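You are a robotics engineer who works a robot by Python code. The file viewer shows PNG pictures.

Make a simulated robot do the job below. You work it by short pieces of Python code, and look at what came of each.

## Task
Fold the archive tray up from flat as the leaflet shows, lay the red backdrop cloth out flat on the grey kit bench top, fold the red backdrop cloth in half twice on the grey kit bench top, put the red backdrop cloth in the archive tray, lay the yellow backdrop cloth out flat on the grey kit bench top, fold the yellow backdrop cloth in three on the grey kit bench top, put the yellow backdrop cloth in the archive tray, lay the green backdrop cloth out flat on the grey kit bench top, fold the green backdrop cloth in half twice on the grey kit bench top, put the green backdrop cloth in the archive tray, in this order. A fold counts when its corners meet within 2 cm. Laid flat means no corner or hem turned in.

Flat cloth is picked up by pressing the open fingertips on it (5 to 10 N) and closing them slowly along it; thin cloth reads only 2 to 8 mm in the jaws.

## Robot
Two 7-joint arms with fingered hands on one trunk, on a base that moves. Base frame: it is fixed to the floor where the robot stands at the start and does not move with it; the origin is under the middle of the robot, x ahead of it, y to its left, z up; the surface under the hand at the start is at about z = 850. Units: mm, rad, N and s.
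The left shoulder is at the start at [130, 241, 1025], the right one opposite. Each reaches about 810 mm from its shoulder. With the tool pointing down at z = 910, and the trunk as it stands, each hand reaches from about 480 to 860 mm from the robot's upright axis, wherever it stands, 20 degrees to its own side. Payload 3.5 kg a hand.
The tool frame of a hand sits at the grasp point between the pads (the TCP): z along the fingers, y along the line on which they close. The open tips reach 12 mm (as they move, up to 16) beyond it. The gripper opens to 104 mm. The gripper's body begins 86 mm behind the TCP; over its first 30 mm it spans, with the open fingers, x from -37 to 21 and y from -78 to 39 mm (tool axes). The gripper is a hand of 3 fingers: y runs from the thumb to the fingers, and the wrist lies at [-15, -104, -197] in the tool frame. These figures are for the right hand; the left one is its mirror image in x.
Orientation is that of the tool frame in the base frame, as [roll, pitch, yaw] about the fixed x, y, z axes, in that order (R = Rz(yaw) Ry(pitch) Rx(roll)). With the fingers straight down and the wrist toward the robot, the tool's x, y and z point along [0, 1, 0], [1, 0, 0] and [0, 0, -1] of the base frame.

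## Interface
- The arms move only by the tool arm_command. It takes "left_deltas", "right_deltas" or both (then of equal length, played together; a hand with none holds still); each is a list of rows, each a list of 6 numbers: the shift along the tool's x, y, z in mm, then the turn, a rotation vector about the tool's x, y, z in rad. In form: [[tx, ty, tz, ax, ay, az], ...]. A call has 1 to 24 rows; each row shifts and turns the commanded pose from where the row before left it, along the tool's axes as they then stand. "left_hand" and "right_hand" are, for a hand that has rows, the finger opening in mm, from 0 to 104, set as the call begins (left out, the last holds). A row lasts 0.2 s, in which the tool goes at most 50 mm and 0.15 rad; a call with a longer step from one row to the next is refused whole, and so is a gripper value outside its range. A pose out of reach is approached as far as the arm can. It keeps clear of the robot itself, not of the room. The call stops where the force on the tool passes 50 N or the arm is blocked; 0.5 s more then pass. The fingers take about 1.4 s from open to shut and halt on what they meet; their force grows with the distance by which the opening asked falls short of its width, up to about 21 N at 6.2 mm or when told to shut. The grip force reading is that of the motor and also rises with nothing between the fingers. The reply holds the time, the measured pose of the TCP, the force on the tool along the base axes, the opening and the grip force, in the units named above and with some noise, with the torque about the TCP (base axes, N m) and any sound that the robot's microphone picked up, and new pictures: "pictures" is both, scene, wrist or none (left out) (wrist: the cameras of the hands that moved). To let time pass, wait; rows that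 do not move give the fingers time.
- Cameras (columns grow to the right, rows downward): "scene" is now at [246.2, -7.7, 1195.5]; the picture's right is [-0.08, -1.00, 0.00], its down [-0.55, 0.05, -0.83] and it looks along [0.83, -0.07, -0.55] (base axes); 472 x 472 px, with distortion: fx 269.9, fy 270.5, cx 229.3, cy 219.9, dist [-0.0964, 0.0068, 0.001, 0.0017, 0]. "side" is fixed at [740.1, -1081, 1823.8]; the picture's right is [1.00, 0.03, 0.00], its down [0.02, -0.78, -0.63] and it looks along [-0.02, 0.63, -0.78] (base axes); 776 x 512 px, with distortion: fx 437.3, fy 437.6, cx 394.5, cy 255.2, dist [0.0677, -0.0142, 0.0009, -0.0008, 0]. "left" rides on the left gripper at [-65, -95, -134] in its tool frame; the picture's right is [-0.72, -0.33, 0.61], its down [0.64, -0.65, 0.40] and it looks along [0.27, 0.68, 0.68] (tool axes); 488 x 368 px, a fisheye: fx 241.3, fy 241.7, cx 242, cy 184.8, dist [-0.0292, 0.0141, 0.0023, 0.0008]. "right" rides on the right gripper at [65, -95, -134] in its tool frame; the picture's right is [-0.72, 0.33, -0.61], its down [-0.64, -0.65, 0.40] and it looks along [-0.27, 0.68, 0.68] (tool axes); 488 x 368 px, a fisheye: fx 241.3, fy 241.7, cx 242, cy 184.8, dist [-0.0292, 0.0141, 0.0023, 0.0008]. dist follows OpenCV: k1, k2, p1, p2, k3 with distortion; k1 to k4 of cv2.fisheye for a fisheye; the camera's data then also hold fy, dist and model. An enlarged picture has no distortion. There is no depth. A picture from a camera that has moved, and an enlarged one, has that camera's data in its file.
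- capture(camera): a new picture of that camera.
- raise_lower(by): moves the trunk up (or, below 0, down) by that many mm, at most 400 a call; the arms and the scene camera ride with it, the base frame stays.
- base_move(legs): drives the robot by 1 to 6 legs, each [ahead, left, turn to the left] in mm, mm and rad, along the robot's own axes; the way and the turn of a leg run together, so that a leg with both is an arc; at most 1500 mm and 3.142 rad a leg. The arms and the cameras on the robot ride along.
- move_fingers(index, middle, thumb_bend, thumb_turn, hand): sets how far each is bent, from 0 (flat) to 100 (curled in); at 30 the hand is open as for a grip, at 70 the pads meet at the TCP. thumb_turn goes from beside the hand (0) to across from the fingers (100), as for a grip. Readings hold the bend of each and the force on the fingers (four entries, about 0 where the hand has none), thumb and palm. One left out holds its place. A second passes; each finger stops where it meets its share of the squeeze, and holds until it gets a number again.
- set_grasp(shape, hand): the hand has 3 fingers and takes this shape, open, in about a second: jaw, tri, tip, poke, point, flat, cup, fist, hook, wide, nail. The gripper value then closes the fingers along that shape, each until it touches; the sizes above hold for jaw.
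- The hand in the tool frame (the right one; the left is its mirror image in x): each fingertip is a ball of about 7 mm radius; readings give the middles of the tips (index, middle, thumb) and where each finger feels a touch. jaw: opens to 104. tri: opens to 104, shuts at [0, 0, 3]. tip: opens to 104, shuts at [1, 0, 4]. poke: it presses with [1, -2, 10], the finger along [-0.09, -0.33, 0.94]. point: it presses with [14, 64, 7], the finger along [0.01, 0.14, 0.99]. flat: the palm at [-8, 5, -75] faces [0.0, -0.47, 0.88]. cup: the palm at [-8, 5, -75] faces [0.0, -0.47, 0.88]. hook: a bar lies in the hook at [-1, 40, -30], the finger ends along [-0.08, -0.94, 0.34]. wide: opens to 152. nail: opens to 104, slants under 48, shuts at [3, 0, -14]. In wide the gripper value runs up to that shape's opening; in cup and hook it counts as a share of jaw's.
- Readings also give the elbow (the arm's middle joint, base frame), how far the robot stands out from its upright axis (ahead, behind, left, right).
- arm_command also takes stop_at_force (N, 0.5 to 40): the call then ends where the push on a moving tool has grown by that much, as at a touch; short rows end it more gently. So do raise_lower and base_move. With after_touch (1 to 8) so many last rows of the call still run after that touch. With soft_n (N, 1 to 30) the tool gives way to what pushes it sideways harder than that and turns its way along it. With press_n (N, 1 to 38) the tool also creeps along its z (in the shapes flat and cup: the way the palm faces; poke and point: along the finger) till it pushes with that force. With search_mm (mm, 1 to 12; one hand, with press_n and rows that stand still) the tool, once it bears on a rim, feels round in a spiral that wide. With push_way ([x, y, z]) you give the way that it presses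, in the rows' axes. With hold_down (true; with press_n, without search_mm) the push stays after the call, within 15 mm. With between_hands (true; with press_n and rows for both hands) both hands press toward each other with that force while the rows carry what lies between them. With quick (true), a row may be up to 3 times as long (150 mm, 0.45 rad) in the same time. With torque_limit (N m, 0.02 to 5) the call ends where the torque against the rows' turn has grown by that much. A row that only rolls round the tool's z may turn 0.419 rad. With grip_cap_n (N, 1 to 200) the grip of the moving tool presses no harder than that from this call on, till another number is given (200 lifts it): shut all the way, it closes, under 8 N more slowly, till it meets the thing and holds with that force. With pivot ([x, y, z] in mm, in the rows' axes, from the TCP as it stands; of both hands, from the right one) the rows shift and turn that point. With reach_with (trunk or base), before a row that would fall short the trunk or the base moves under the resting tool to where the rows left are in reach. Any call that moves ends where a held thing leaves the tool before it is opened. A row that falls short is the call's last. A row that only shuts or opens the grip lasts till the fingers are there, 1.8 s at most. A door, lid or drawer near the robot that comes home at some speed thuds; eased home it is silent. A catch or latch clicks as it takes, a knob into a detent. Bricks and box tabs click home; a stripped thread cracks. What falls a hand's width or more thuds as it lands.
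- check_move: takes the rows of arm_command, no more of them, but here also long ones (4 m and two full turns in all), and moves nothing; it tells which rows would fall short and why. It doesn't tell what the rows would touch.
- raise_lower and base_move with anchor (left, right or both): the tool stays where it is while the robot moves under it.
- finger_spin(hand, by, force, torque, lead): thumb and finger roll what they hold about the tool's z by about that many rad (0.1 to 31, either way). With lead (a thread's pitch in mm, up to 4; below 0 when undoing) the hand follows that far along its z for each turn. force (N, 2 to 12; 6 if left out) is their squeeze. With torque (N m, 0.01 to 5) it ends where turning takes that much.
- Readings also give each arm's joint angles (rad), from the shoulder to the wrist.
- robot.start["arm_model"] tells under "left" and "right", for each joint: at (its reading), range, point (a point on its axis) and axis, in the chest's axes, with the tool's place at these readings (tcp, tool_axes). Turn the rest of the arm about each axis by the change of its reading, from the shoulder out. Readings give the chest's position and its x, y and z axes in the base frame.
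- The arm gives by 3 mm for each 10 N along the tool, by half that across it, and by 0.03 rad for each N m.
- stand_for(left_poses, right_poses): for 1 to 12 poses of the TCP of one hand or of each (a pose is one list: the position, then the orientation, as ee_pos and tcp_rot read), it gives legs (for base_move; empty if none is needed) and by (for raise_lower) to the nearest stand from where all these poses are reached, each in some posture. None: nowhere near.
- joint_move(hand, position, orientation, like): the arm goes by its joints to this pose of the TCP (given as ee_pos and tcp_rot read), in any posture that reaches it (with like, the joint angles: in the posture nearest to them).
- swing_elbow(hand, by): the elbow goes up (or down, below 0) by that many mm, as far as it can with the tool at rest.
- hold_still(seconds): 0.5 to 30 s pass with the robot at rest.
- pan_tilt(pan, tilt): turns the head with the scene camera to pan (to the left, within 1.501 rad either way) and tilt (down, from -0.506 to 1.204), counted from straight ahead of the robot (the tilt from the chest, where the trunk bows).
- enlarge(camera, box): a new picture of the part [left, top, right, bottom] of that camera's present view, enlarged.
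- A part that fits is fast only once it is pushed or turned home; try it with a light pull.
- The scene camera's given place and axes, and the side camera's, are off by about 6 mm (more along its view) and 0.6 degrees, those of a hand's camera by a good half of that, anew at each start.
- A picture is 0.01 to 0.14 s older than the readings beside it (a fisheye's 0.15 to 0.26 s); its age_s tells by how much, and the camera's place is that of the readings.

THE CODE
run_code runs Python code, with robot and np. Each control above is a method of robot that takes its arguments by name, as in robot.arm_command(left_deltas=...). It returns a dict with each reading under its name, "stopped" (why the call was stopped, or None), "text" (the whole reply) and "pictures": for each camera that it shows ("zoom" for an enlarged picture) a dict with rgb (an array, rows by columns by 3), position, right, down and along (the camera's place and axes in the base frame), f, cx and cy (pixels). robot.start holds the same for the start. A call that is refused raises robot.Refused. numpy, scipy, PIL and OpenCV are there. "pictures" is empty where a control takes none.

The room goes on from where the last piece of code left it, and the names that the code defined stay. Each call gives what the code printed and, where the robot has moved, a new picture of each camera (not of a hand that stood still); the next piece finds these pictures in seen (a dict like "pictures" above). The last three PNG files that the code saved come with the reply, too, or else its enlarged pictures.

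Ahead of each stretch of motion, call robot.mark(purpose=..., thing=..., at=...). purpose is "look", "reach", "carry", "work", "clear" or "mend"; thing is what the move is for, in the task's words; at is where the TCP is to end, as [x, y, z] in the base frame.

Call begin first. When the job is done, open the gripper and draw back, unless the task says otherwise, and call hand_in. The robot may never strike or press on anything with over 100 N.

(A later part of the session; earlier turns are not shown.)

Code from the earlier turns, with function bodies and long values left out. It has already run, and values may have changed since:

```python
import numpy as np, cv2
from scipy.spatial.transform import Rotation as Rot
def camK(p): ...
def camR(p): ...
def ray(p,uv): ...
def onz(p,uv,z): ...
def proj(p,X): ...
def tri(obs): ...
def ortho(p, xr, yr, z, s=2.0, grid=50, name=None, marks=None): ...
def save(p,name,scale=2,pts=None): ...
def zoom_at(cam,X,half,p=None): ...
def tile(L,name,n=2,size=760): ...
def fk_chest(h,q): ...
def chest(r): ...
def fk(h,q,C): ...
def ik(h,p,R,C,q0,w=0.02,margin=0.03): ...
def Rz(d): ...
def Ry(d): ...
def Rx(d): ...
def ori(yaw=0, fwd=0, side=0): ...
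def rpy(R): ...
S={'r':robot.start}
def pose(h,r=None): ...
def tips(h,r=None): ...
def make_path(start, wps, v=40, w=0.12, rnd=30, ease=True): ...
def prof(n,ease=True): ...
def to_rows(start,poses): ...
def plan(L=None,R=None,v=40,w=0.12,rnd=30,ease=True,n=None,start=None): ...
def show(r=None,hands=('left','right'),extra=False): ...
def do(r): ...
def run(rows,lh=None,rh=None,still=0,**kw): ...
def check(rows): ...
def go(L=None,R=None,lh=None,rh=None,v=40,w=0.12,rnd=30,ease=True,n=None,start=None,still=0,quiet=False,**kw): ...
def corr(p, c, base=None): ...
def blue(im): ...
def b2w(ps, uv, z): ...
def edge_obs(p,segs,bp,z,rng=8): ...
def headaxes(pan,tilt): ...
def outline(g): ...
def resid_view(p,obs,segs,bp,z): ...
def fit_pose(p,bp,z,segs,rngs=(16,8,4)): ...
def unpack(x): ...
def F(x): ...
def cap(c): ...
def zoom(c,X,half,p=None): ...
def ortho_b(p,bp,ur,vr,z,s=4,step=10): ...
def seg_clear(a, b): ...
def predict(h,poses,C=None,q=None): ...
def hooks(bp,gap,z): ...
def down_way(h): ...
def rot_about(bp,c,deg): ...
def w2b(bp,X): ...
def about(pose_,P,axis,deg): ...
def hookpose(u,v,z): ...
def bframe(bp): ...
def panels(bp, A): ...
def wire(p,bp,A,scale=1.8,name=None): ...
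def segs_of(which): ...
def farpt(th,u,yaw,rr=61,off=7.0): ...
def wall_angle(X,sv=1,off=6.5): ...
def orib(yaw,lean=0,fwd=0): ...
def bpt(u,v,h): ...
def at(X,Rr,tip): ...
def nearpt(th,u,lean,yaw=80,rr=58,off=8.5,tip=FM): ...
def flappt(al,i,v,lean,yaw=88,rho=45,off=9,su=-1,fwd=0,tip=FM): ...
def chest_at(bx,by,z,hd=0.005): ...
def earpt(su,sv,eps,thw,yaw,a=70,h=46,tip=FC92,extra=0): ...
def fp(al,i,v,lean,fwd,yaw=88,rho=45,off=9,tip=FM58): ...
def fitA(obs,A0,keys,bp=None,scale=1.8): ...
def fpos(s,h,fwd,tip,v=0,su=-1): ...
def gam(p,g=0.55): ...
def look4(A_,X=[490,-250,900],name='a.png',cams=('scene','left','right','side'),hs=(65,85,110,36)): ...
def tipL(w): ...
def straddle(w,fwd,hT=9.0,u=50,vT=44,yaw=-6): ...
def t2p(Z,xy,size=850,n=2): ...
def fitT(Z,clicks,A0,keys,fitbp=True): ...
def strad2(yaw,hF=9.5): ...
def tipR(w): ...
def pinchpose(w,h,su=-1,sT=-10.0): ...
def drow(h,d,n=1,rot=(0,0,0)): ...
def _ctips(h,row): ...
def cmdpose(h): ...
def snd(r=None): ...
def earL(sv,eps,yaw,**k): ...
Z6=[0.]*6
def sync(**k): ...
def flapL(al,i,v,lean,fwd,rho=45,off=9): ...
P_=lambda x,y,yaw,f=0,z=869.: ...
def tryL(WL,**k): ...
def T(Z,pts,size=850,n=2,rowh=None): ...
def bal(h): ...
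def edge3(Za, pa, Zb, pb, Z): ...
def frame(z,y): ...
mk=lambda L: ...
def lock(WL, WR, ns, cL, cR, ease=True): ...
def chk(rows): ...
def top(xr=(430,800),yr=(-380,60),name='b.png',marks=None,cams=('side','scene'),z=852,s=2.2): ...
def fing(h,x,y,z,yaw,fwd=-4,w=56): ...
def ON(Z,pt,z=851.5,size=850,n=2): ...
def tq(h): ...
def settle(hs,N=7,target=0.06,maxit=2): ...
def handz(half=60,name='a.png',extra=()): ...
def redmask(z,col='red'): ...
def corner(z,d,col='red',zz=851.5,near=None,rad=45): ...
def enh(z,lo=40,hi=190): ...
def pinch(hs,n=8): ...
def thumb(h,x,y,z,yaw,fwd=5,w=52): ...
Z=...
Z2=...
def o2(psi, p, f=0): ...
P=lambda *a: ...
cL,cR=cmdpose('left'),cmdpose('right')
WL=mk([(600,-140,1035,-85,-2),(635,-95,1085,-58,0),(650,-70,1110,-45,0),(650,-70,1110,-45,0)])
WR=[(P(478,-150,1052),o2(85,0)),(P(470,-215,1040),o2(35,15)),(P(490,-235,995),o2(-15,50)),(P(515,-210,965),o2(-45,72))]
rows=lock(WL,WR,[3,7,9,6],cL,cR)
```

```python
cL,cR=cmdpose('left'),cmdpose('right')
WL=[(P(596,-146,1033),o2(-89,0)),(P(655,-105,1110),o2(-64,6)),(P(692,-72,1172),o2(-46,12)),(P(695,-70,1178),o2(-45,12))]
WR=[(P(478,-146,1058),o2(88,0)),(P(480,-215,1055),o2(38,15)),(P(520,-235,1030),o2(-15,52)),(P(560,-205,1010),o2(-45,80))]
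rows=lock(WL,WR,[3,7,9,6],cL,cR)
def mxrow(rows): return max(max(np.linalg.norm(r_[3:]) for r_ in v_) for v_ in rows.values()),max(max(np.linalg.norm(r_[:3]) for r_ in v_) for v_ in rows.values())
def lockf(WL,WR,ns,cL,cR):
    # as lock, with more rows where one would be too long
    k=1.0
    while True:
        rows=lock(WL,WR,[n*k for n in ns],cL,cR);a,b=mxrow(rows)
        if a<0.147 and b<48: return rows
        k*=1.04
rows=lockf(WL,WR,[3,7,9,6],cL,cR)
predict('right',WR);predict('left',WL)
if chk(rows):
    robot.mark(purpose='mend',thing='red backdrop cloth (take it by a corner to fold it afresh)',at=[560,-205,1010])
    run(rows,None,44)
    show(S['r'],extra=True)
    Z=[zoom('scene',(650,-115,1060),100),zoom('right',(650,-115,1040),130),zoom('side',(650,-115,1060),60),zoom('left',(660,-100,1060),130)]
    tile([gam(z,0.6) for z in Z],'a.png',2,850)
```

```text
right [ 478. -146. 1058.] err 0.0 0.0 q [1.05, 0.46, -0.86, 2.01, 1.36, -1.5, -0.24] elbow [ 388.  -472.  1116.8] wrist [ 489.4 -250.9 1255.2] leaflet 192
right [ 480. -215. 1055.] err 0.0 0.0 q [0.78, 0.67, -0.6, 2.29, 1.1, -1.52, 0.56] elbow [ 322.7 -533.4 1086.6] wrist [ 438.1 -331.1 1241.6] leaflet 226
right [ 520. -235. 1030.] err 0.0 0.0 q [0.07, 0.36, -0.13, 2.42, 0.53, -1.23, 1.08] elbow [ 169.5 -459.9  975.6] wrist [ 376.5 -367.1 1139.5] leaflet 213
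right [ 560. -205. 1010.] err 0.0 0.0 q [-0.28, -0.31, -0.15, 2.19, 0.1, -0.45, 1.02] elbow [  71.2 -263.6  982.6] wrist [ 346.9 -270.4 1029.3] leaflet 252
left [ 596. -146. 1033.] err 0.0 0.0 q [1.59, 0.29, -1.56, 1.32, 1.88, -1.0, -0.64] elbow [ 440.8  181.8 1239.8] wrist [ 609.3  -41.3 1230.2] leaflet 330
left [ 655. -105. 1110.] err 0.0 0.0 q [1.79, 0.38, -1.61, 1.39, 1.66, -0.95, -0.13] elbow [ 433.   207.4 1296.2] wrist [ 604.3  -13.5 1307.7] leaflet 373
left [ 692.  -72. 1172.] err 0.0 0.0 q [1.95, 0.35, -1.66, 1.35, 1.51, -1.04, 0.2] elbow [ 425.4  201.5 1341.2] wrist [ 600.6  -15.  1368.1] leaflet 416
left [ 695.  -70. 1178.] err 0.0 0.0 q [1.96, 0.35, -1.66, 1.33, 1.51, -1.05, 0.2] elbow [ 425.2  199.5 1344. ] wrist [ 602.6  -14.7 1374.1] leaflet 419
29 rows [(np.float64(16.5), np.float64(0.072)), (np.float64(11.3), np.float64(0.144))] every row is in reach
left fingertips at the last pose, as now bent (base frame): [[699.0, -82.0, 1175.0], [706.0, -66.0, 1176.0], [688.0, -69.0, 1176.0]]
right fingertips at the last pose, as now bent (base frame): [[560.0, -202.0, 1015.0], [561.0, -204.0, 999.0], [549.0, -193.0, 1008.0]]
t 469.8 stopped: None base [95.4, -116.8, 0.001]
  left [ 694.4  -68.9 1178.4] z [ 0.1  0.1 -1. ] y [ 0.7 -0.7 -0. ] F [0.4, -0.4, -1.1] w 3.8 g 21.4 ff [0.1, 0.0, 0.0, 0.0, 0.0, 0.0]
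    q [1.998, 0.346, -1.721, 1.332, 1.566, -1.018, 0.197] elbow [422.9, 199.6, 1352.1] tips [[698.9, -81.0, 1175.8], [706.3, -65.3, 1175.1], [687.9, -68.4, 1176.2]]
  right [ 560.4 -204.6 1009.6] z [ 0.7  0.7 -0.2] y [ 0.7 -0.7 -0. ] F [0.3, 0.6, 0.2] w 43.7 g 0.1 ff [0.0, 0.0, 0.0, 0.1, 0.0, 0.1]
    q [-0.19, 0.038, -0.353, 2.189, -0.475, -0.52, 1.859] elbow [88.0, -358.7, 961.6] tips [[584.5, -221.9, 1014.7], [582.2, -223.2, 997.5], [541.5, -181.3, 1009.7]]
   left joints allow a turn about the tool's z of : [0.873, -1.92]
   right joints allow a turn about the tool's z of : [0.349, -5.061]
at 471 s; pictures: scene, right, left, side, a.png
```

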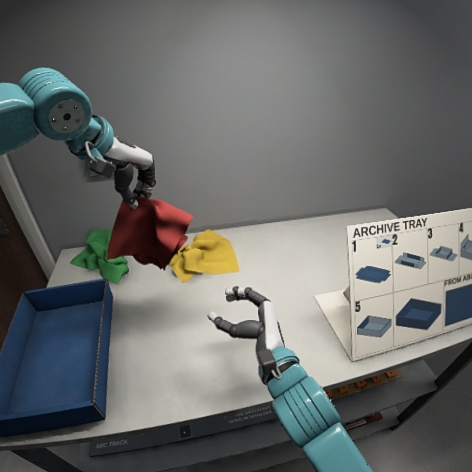

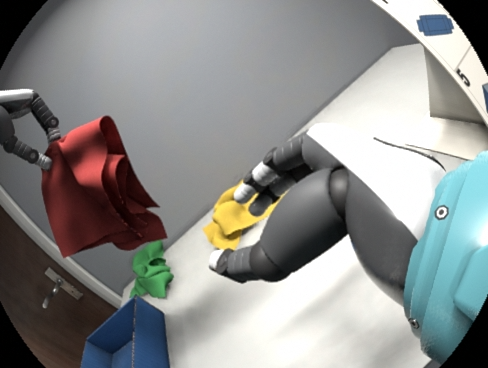

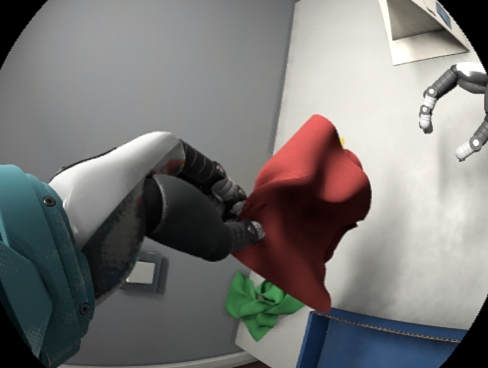

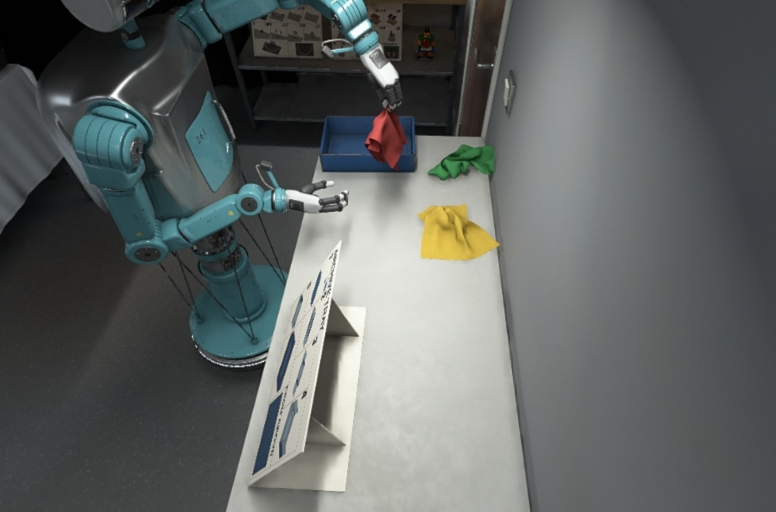

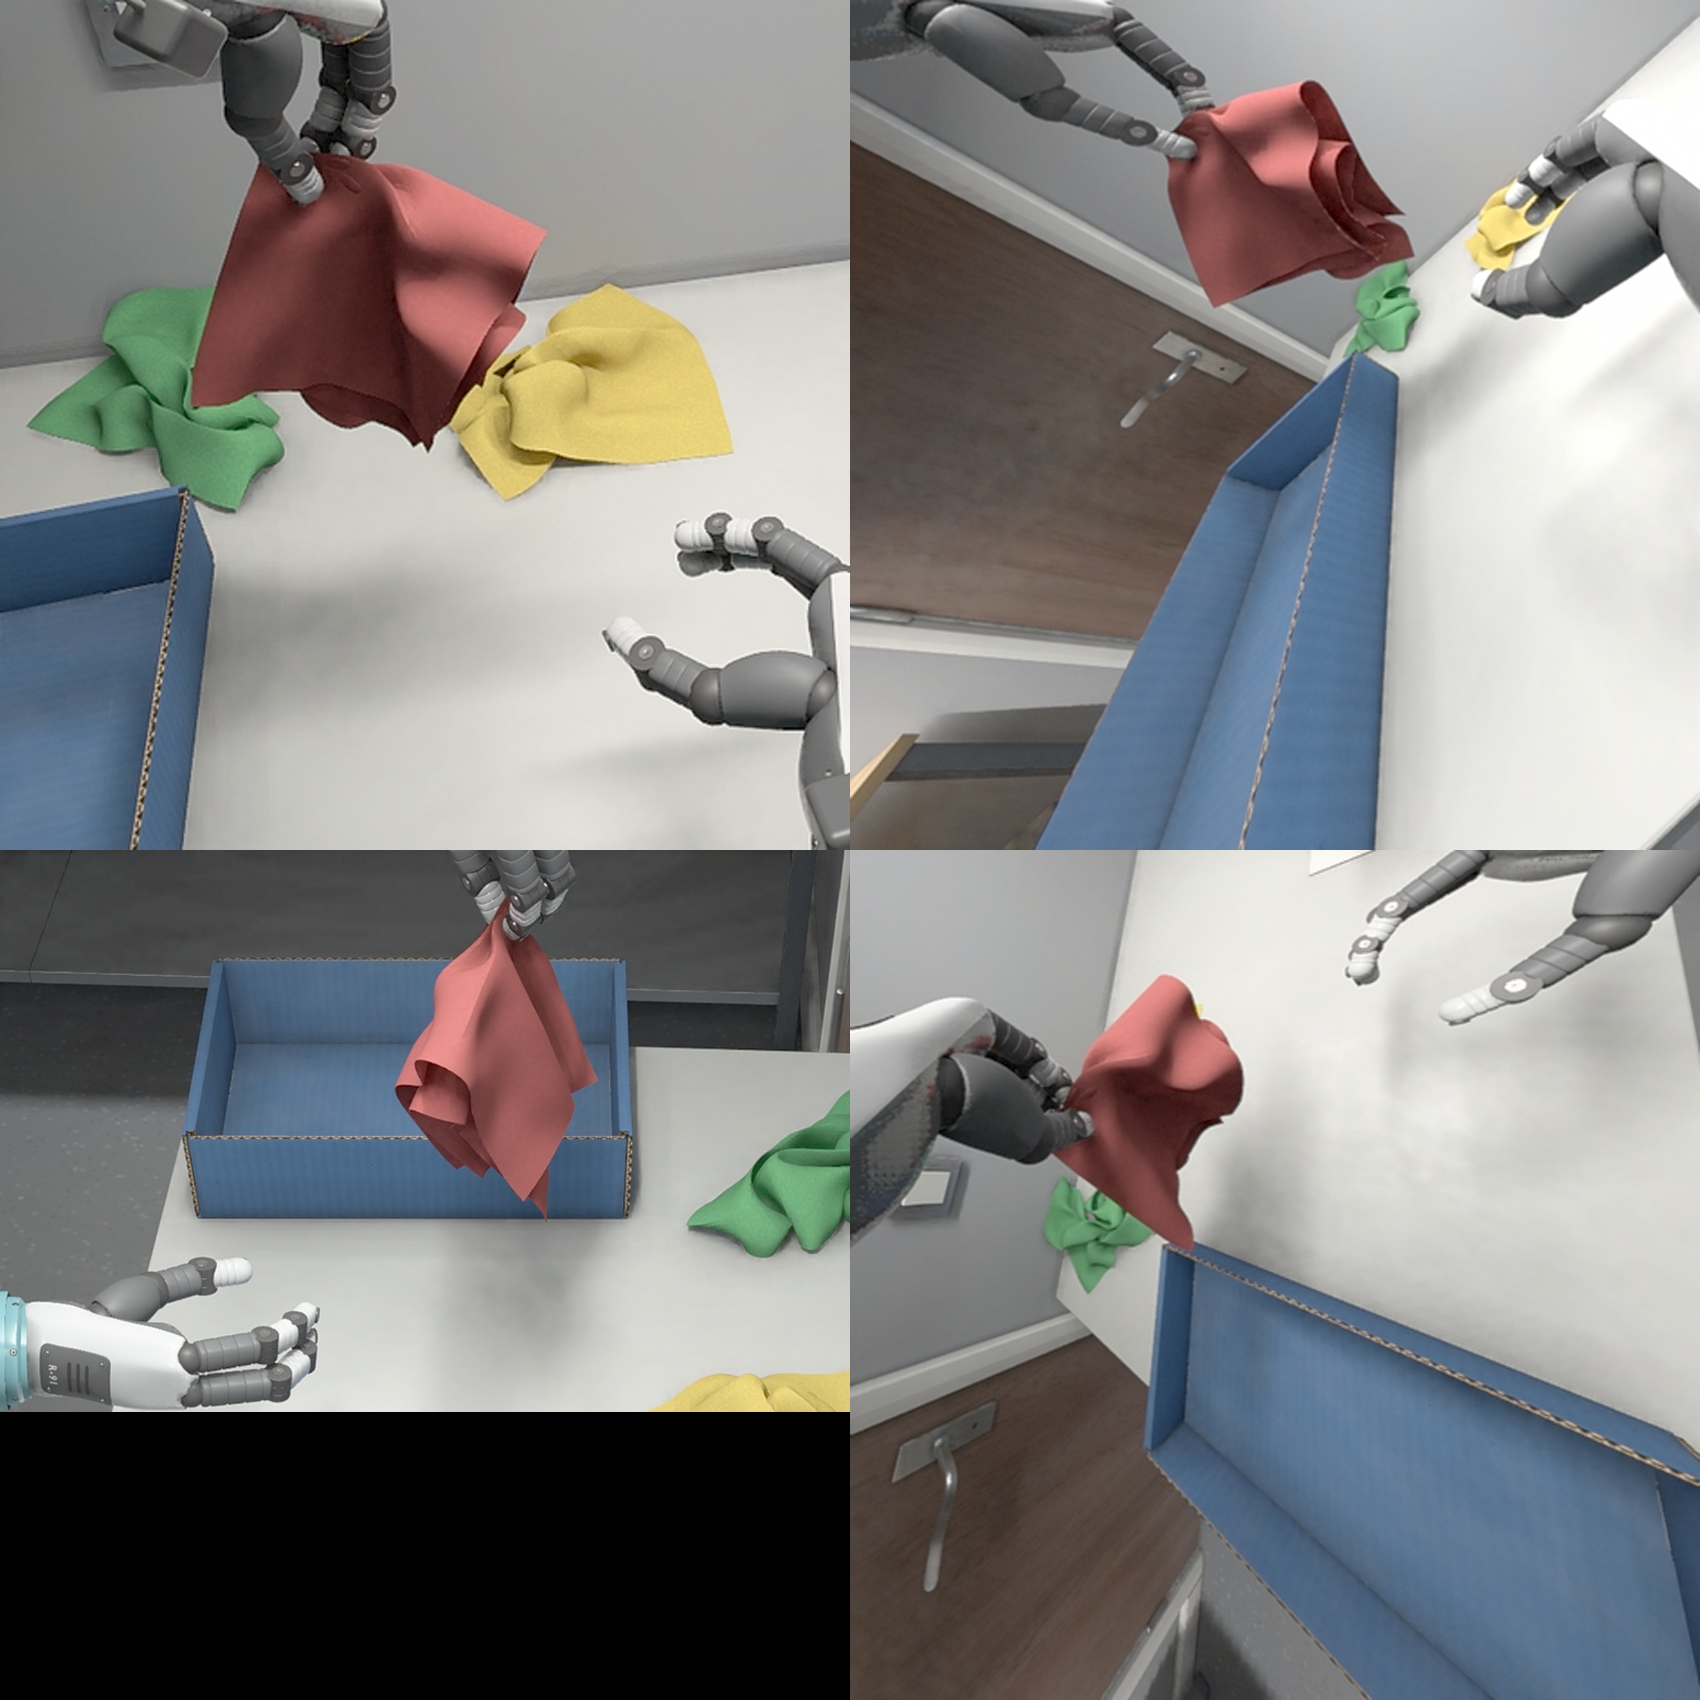

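```python
Z2=[zoom('scene',(680,-110,1030),36),zoom('right',(680,-110,1030),45),zoom('side',(680,-110,1030),22),zoom('left',(680,-100,1030),50)]
tile([gam(z,0.5) for z in Z2],'a.png',2,850)
```

```text
at 471 s; pictures: a.png
```

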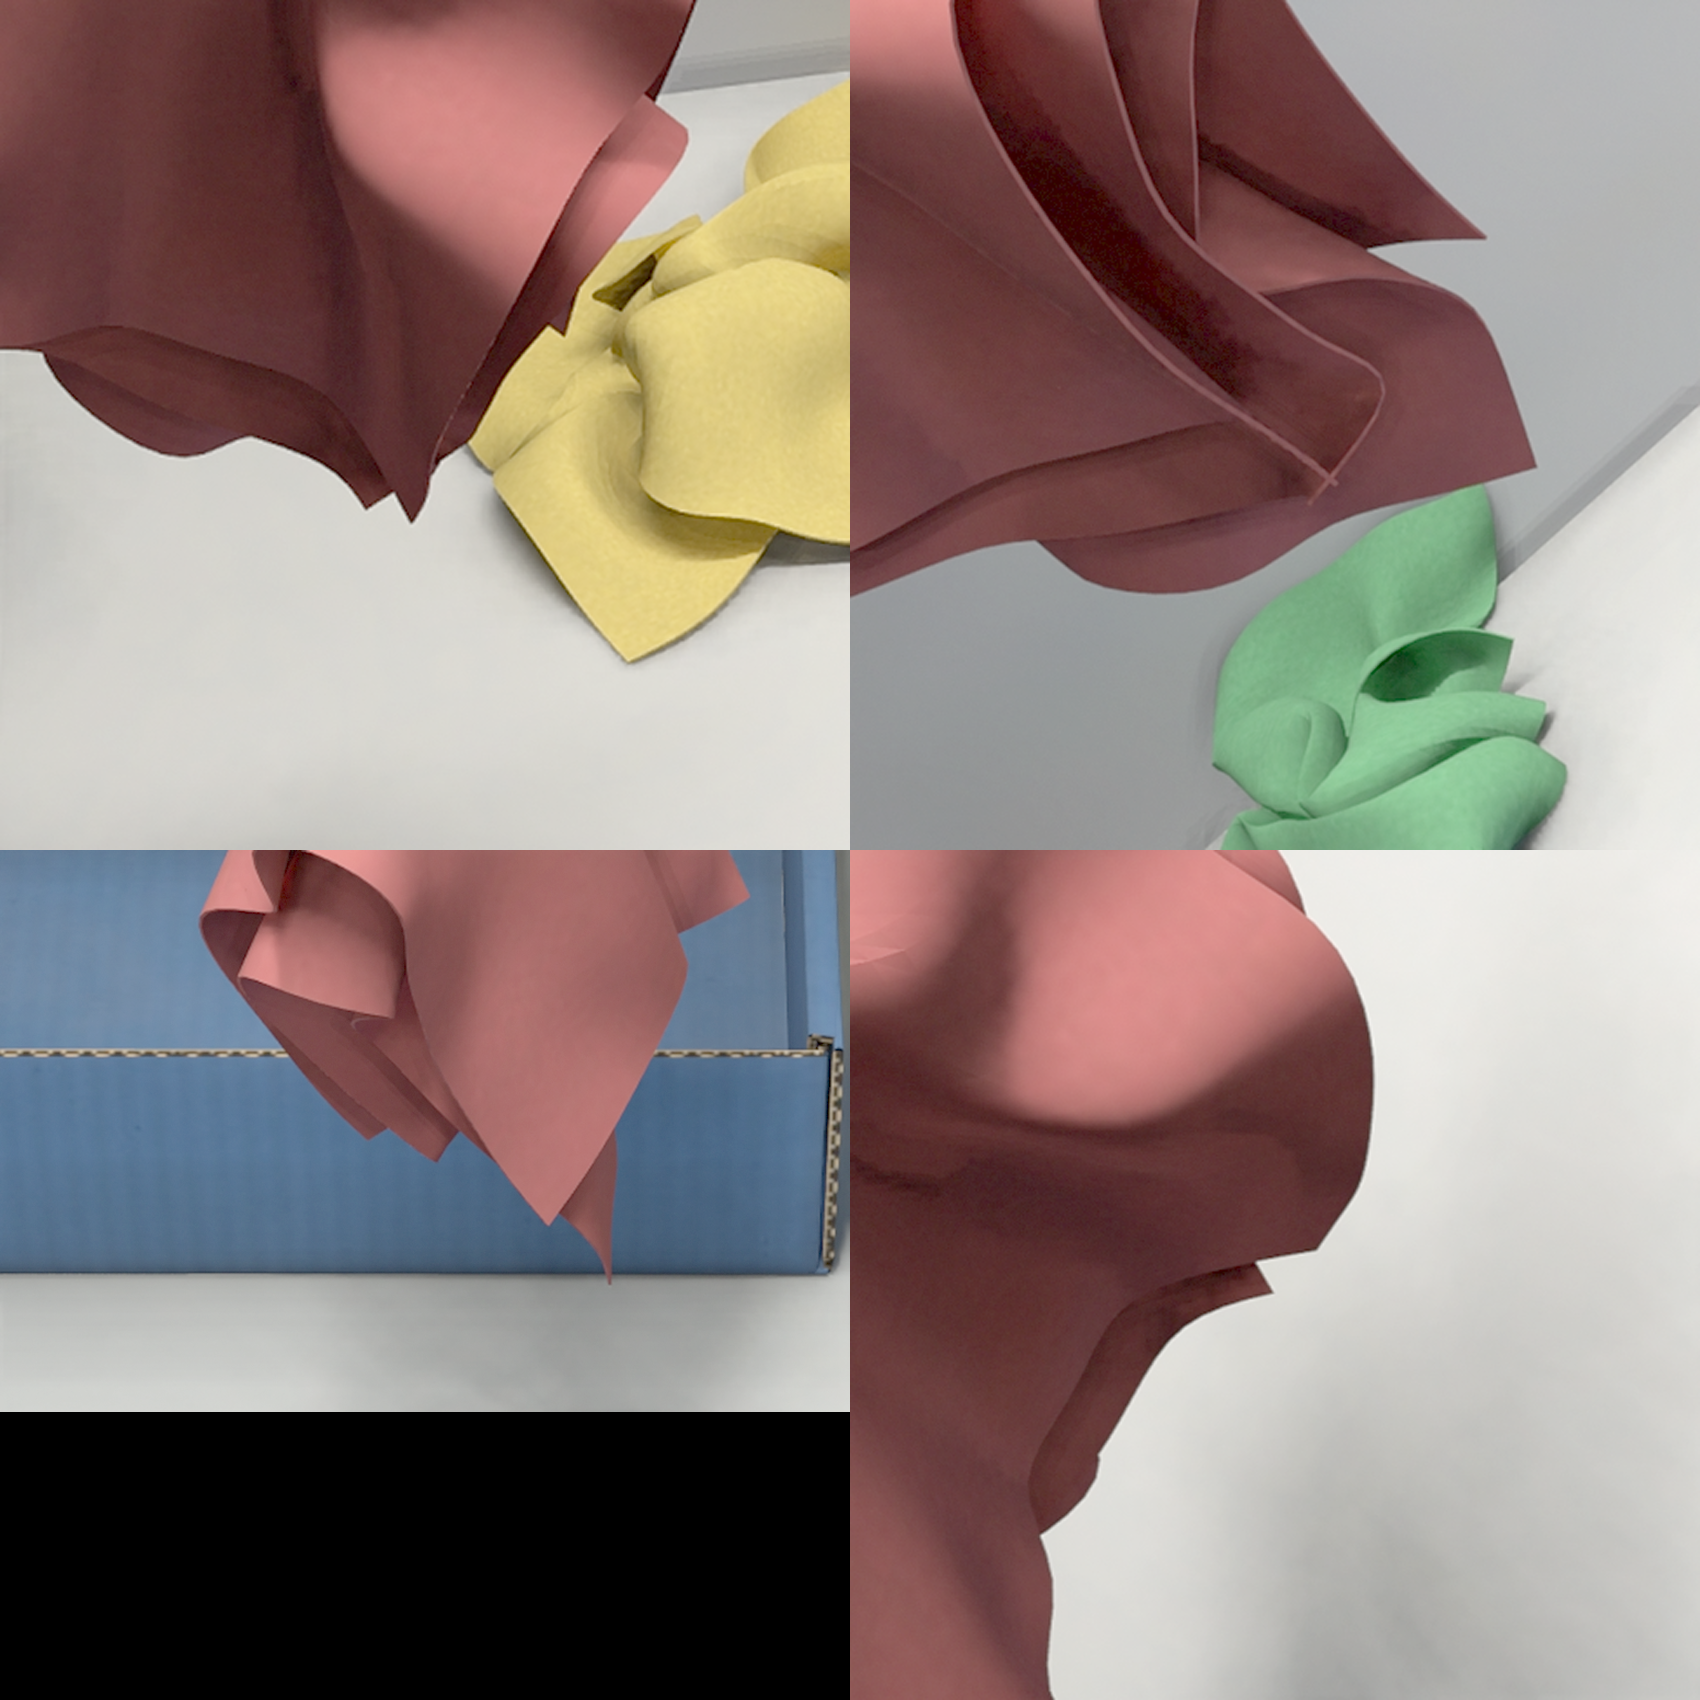

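```python
print('B');B=T(Z2,[(1536,466),(610,1285)])
print('A');A=T(Z2,[(1487,238),(548,1226),(564,335)])
print('C');C_=T(Z2,[(1336,484),(368,1140),(412,522),(1317,1249)])
print('D');D_=T(Z2,[(1309,503),(437,1162),(366,510),(1273,1293)])
print('A bottom edge end');T(Z2,[(1368,247),(688,965)])
for nm,X in (('B',B),('A',A)):
    print(nm,[ (proj(z,X)[0]*850/z['rgb'].shape[1]).round() for z in Z2])
```

```text
B
[ 719.3 -105.7  983.3] [0.4 0.4] [[1083.4, 30.3], [715.9, 48.1]]
A
[ 706.4 -135.  1025.2] [1.3 0.3 1.1] [[1442.9, 76.1], [698.8, 71.2], [905.4, -132.1]]
C
[ 665.3 -102.7 1021.9] [1.7 0.1 0.2 1.5] [[1266.0, 170.1], [649.1, 105.3], [842.3, -87.7], [729.7, -123.6]]
D
[ 677.8  -94.5 1014.8] [4.9 4.8 0.7 3.4] [[1273.7, 189.8], [668.2, 96.6], [849.5, -76.3], [740.5, -109.9]]
A bottom edge end
[ 736.7 -100.2 1046.5] [18. 18.] [[1672.3, 204.0], [734.4, 182.5]]
(Za, pa, Zb, pb, Z)
B [array([440., 467.]), array([684., 466.]), array([610., 437.]), array([271., 386.])]
A [array([569., 331.]), array([632., 244.]), array([549., 377.]), array([247., 210.])]
at 471 s; pictures: none, as the robot has not moved
```

```python
def onplane(Z,pt,X0,n):
    x,y=pt;z=Z[int(y//850)*2+int(x//850)];k=z['rgb'].shape[1]/850;uv=((x%850+.5)*k-.5,(y%850+.5)*k-.5)
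    a=onz(z,uv,900)[0];b=onz(z,uv,800)[0];d=b-a;return a+d*((np.array(X0)-a)@n)/(d@n)
n=np.array([1.,0,0])
for p in [(1536,466),(1510,390),(1480,320),(1430,290),(1400,497),(1310,520),(1240,570),(1170,595)]: print(p,(onplane(Z2,p,B,n)-B).round(1))
edge3(Z2,[(1400,497),(1310,520),(1240,570),(1170,595),(1100,582)],Z2,[(440,467),(250,436),(180,456),(110,425),(45,355)],Z2)
edge3(Z2,[(1510,390),(1480,320),(1430,290)],Z2,[(610,1285),(595,1245),(560,1217),(460,1130),(355,1025)],Z2)
```

```text
(1536, 466) [ 0.  -0.2 -0.3]
(1510, 390) [ 0.  -8.3 14.5]
(1480, 320) [  0.  -14.7  28.5]
(1430, 290) [  0. -13.  39.]
(1400, 497) [ 0.  20.4 13.5]
(1310, 520) [ 0.  34.  22.1]
(1240, 570) [ 0.  49.2 24. ]
(1170, 595) [ 0.  60.5 29.5]
[711.2 -88.7 999.4] 0.1
[ 707.4  -77.2 1008.7] 0.2
[ 705.3  -63.9 1011.3] 0.0
[ 704.2  -53.7 1016.8] 0.0
[ 685.8  -59.4 1031.2] 0.0
[ 717.6 -114.6  998.3] 0.1
[ 712.4 -122.6 1013.7] 0.1
[ 702.4 -124.4 1026.2] 0.1
at 471 s; pictures: none, as the robot has not moved
```

```python
def unit(v): v=np.array(v,float);return v/np.linalg.norm(v)
def cornergrip(h,Cn,e_top,e_side,n_hint,lag=0,a=16,b=10):
    # pose that pinches corner Cn so that e_top will be the held edge and e_side hangs along the fingers
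    e1,e2=unit(e_top),unit(e_side);nn=unit(np.cross(e2,e1)*(1 if h=='right' else -1))
    if nn@np.array(n_hint)<0: print('jaw would be reversed')
    bis=unit(e1+e2);w=unit(e2-e1)
    t=np.radians(45+lag);z=bis*np.cos(t)+w*np.sin(t);xin=bis*np.sin(t)-w*np.cos(t)
    return np.array(Cn)+a*unit(bis-w)+b*unit(bis+w),np.c_[np.cross(nn,z),nn,z]
cL,cR=cmdpose('left'),cmdpose('right')
Rz=Rot.from_euler('z',-25,degrees=True).as_matrix()
LP=cL[0]+[-25,-10,95];piv=np.array([697.,-71,1176])
Bn=piv+[-25,-10,95]+Rz@(B-piv)
G_=cornergrip('right',Bn,Rz@[-0.15,-0.5,0.85],Rz@[-0.33,0.68,0.65],[1,0,0],lag=10)
print(Bn,G_)
pre=(G_[0]-45*G_[1][:,2]-8*G_[1][:,0],G_[1])
WL=[(LP,Rz@cL[1])];WR=[pre]
rows=lockf(WL,WR,[10],cL,cR)
predict('right',[pre,G_]);predict('left',WL);chk(rows)
```

```text
[ 677.6 -121.8 1078.3] (array([ 672.2, -121.6, 1096.4]), array([[-0.3,  0.9,  0.1],
       [-0.4, -0.2,  0.9],
       [ 0.9,  0.3,  0.4]]))
right [ 670.6 -159.6 1071.1] err 0.1 0.0 q [0.51, 0.14, -0.42, 1.14, -0.29, 0.72, 2.27] elbow [ 295.  -388.7  997.2] wrist [ 559.1 -309.9  948.5] leaflet 146
right [ 672.2 -121.6 1096.4] err 0.0 0.0 q [0.53, 0.08, -0.45, 1.2, -0.31, 0.61, 2.26] elbow [ 300.  -370.2  998.6] wrist [ 560.8 -271.8  973.7] leaflet 177
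left [ 669.4  -79.6 1273.4] err 0.0 0.0 q [2.03, 0.31, -1.46, 1.12, 1.86, -1.24, -0.43] elbow [ 419.2  188.8 1369.3] wrist [ 609.1    9.5 1469.5] leaflet 431
10 rows [(np.float64(9.9), np.float64(0.044)), (np.float64(13.5), np.float64(0.092))] every row is in reach
left fingertips at the last pose, as now bent (base frame): [[668.0, -93.0, 1270.0], [682.0, -82.0, 1270.0], [664.0, -76.0, 1271.0]]
right fingertips at the last pose, as now bent (base frame): [[696.0, -165.0, 1086.0], [702.0, -159.0, 1071.0], [643.0, -150.0, 1064.0]]
at 471 s; pictures: scene, side
```

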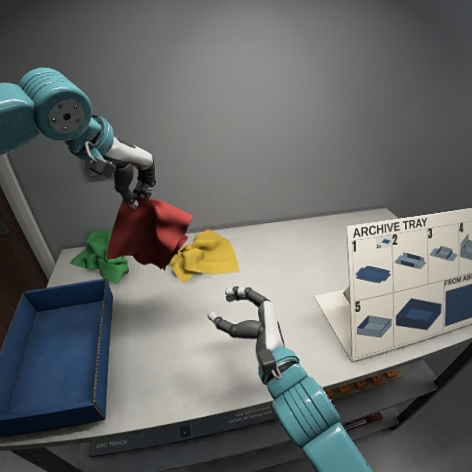

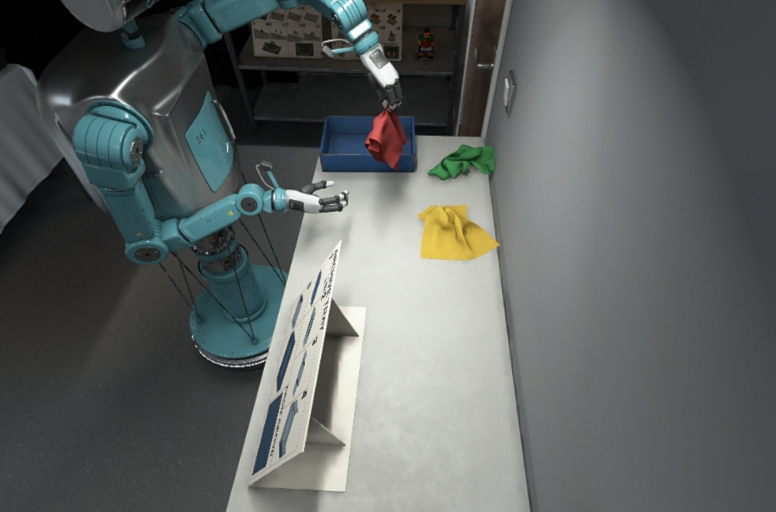

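```python
robot.mark(purpose='mend',thing='red backdrop cloth (take it by a corner to fold it afresh)',at=[float(v) for v in G_[0]])
WL=[(cL[0]+[-15,-6,62],Rot.from_euler('z',-15,degrees=True).as_matrix()@cL[1]),(LP,Rz@cL[1])]
mid=(P(625,-195,1035),(Rot.from_matrix(cR[1])*Rot.from_rotvec(0.6*(Rot.from_matrix(cR[1]).inv()*Rot.from_matrix(pre[1])).as_rotvec())).as_matrix())
rows=lockf(WL,[mid,pre],[5,5],cL,cR)
if chk(rows):
    run(rows,None,26,still=2)
    show(S['r'],extra=True)
    Z2=[zoom('scene',Bn+[0,0,15],40),zoom('right',Bn+[0,0,15],70),zoom('side',Bn+[0,0,15],24),zoom('left',Bn+[0,0,15],50)]
    tile([gam(z,0.6) for z in Z2],'a.png',2,850)
```

```text
10 rows [(np.float64(15.3), np.float64(0.06)), (np.float64(15.5), np.float64(0.125))] every row is in reach
left fingertips at the last pose, as now bent (base frame): [[669.0, -93.0, 1270.0], [682.0, -82.0, 1271.0], [665.0, -76.0, 1271.0]]
right fingertips at the last pose, as now bent (base frame): [[696.0, -165.0, 1086.0], [702.0, -159.0, 1071.0], [643.0, -150.0, 1064.0]]
t 473.6 stopped: None base [95.3, -116.8, 0.001]
  left [ 668.3  -79.4 1273.4] z [ 0.2  0.1 -1. ] y [ 0.3 -0.9  0. ] F [-0.4, 0.4, -0.1] w 3.8 g 21.1 ff [0.0, 0.1, 0.0, 0.0, 0.0, 0.1]
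    q [2.035, 0.314, -1.485, 1.126, 1.876, -1.229, -0.429] elbow [417.2, 191.1, 1371.4] tips [[667.2, -92.2, 1270.8], [680.3, -80.6, 1270.1], [662.7, -76.2, 1271.2]]
  right [ 670.7 -159.1 1071.3] z [0.1 0.9 0.4] y [ 0.9 -0.2  0.3] F [0.1, -0.4, -0.8] w 25.4 g 0.1 ff [0.0, 0.0, 0.0, 0.1, 0.1, 0.0]
    q [0.548, 0.201, -0.536, 1.138, -0.098, 0.709, 2.162] elbow [300.7, -406.4, 1005.3] tips [[687.7, -162.1, 1083.9], [693.5, -156.6, 1068.6], [651.6, -151.9, 1066.4]]
   left_mean force : [0.24, -0.15, -0.26]
   right_mean force : [-0.12, -0.1, 0.2]
   left joints allow a turn about the tool's z of : [0.524, -2.443]
   right joints allow a turn about the tool's z of : [1.047, -0.524]
at 475 s; pictures: scene, right, left, side, a.png
```

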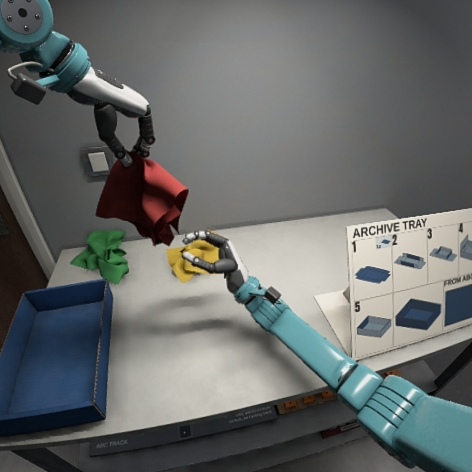

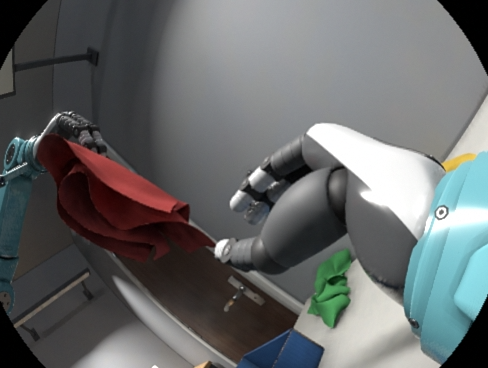

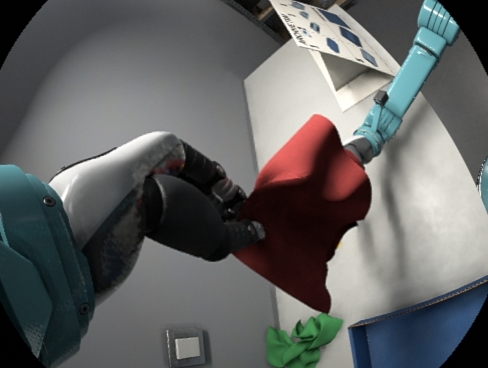

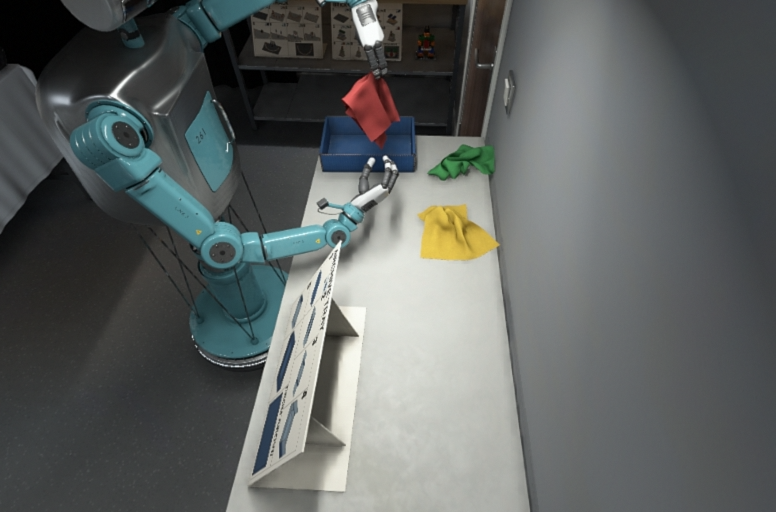

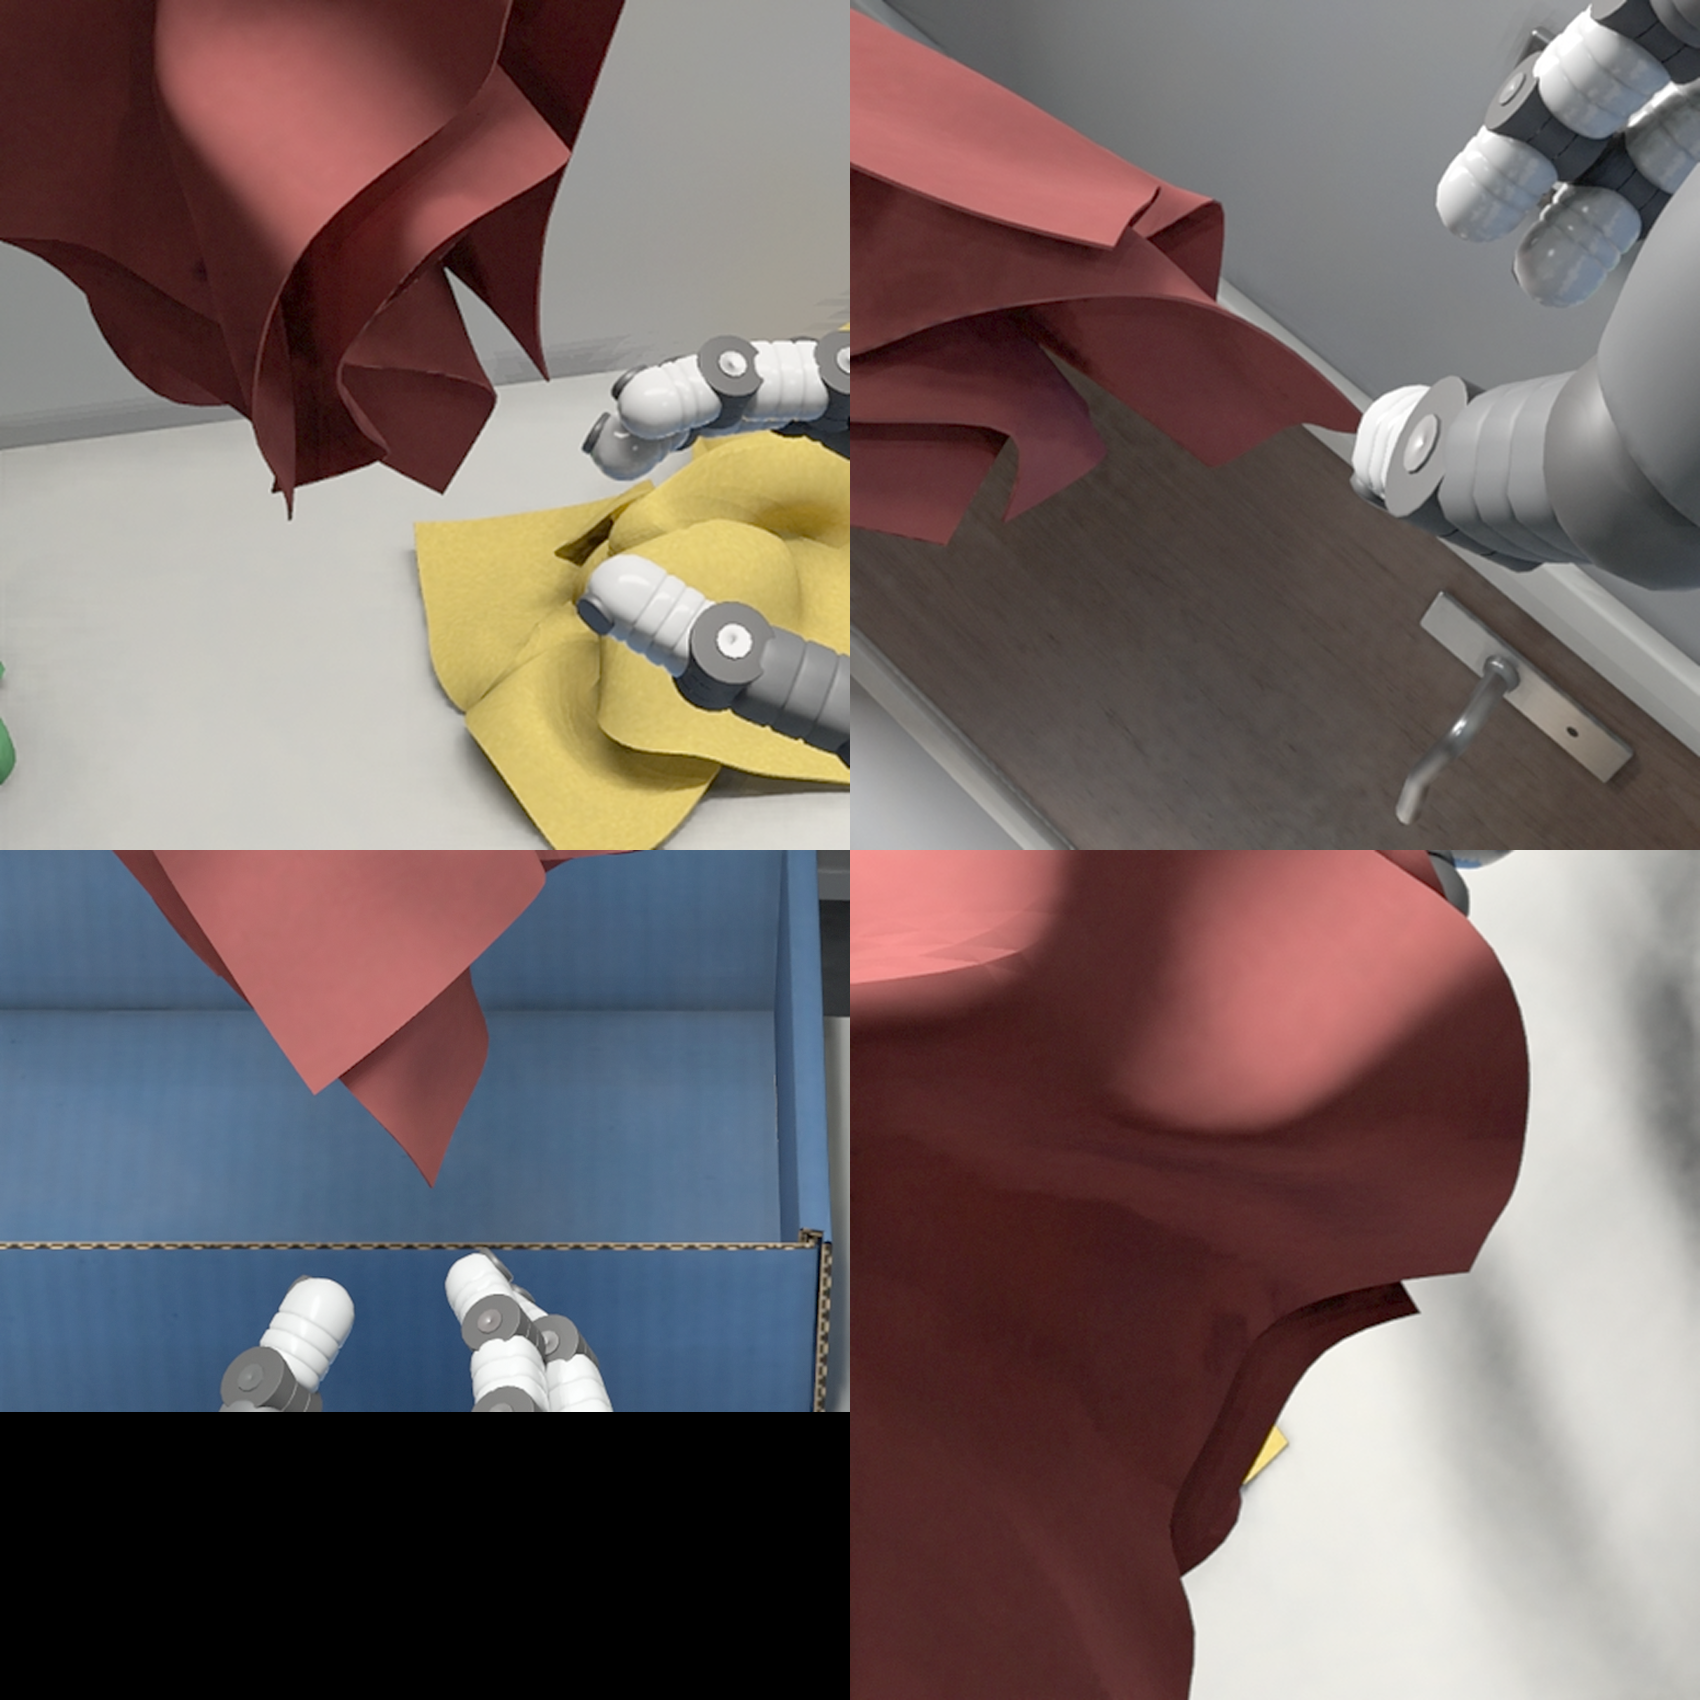

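```python
B2=T(Z2,[(444,493),(433,1187)])
th=T(Z2,[(618,585),(323,1310)]);ix=T(Z2,[(650,402),(476,1285)])
pr,Rr=pose('right');ft=np.array(S['r']['right_fingertips'])@Rr.T+pr
off=((th-ft[2])+(ix-ft[0]))/2;print('cam offset',off)
print('corner in tool',Rr.T@(B2-off-pr),'pred',Rr.T@(Bn-pr))
T(Z2,[(1005,522),(275,490),(1419,1313)]);T(Z2,[(385,457),(1105,447)])
```

```text
[ 677.9 -120.8 1077.5] [0.1 0.1] [[957.7, -109.4], [658.8, 169.5]]
[ 654.4 -151.5 1067.1] [0.5 0.5] [[900.5, -158.8], [629.4, 112.1]]
[ 689.5 -162.9 1083.5] [0. 0.] [[989.1, -179.3], [673.4, 124.5]]
cam offset [ 2.3 -0.2  0.2]
corner in tool [-10.1  -2.3  37.9] pred [-9.4  0.  37.4]
[ 639.2  -92.9 1116.3] [1.1 1.3 1.6] [[277.8, -821.7], [972.1, -56.7], [727.2, -161.8]]
[ 649.3 -112.4 1110.5] [0.6 0.6] [[980.7, -91.8], [216.0, -825.4]]
at 475 s; pictures: none, as the robot has not moved
```

```python
rows={'right':[[3,-1,12,0,0,0],[3,-1,16,0,0,0],[0,0,13,0,0,0],[0,0,7,0,0,0]]}
if chk(rows):
    run(rows)
    do(robot.arm_command(right_deltas=[Z6]*3,right_hand=0,grip_cap_n=200))
    show(S['r'],extra=True)
    Z2=[zoom('scene',Bn+[0,0,15],40),zoom('right',Bn+[0,0,15],70),zoom('side',Bn+[0,0,15],24),zoom('scene',Bn+[0,0,15],100)]
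    tile([gam(z,0.6) for z in Z2],'a.png',2,850)
```

```text
4 rows [(np.float64(16.3), np.float64(0.0))] every row is in reach
right fingertips at the last pose, as now bent (base frame): [[689.0, -121.0, 1108.0], [695.0, -115.0, 1093.0], [652.0, -110.0, 1091.0]]
t 477.8 stopped: None base [95.3, -116.8, 0.001]
  left [ 668.6  -79.1 1273.2] z [ 0.2  0.1 -1. ] y [ 0.3 -0.9  0. ] F [0.4, -0.1, 0.2] w 3.8 g 20.5 ff [0.1, 0.0, 0.0, 0.1, 0.1, 0.0]
    q [2.035, 0.314, -1.485, 1.126, 1.876, -1.229, -0.429] elbow [417.2, 191.1, 1371.4] tips [[667.6, -91.9, 1270.6], [680.6, -80.3, 1269.9], [663.0, -75.9, 1271.0]]
  right [ 670.6 -117.9 1095. ] z [0.1 0.9 0.4] y [ 0.9 -0.2  0.3] F [-0.1, -0.3, 0.1] w 0.1 g 21.2 ff [0.0, 0.0, 0.1, 0.1, 0.2, 0.1]
    q [0.562, 0.131, -0.555, 1.199, -0.105, 0.595, 2.121] elbow [306.7, -384.5, 1002.8] tips [[668.6, -117.7, 1103.0], [675.6, -110.7, 1084.8], [668.9, -114.1, 1091.6]]
   left_mean force : [-0.09, -0.05, -0.28]
   right_mean force : [-0.27, 0.01, -0.07]
   right joints allow a turn about the tool's z of : [1.222, -0.524]
at 480 s; pictures: scene, right, side, a.png
```

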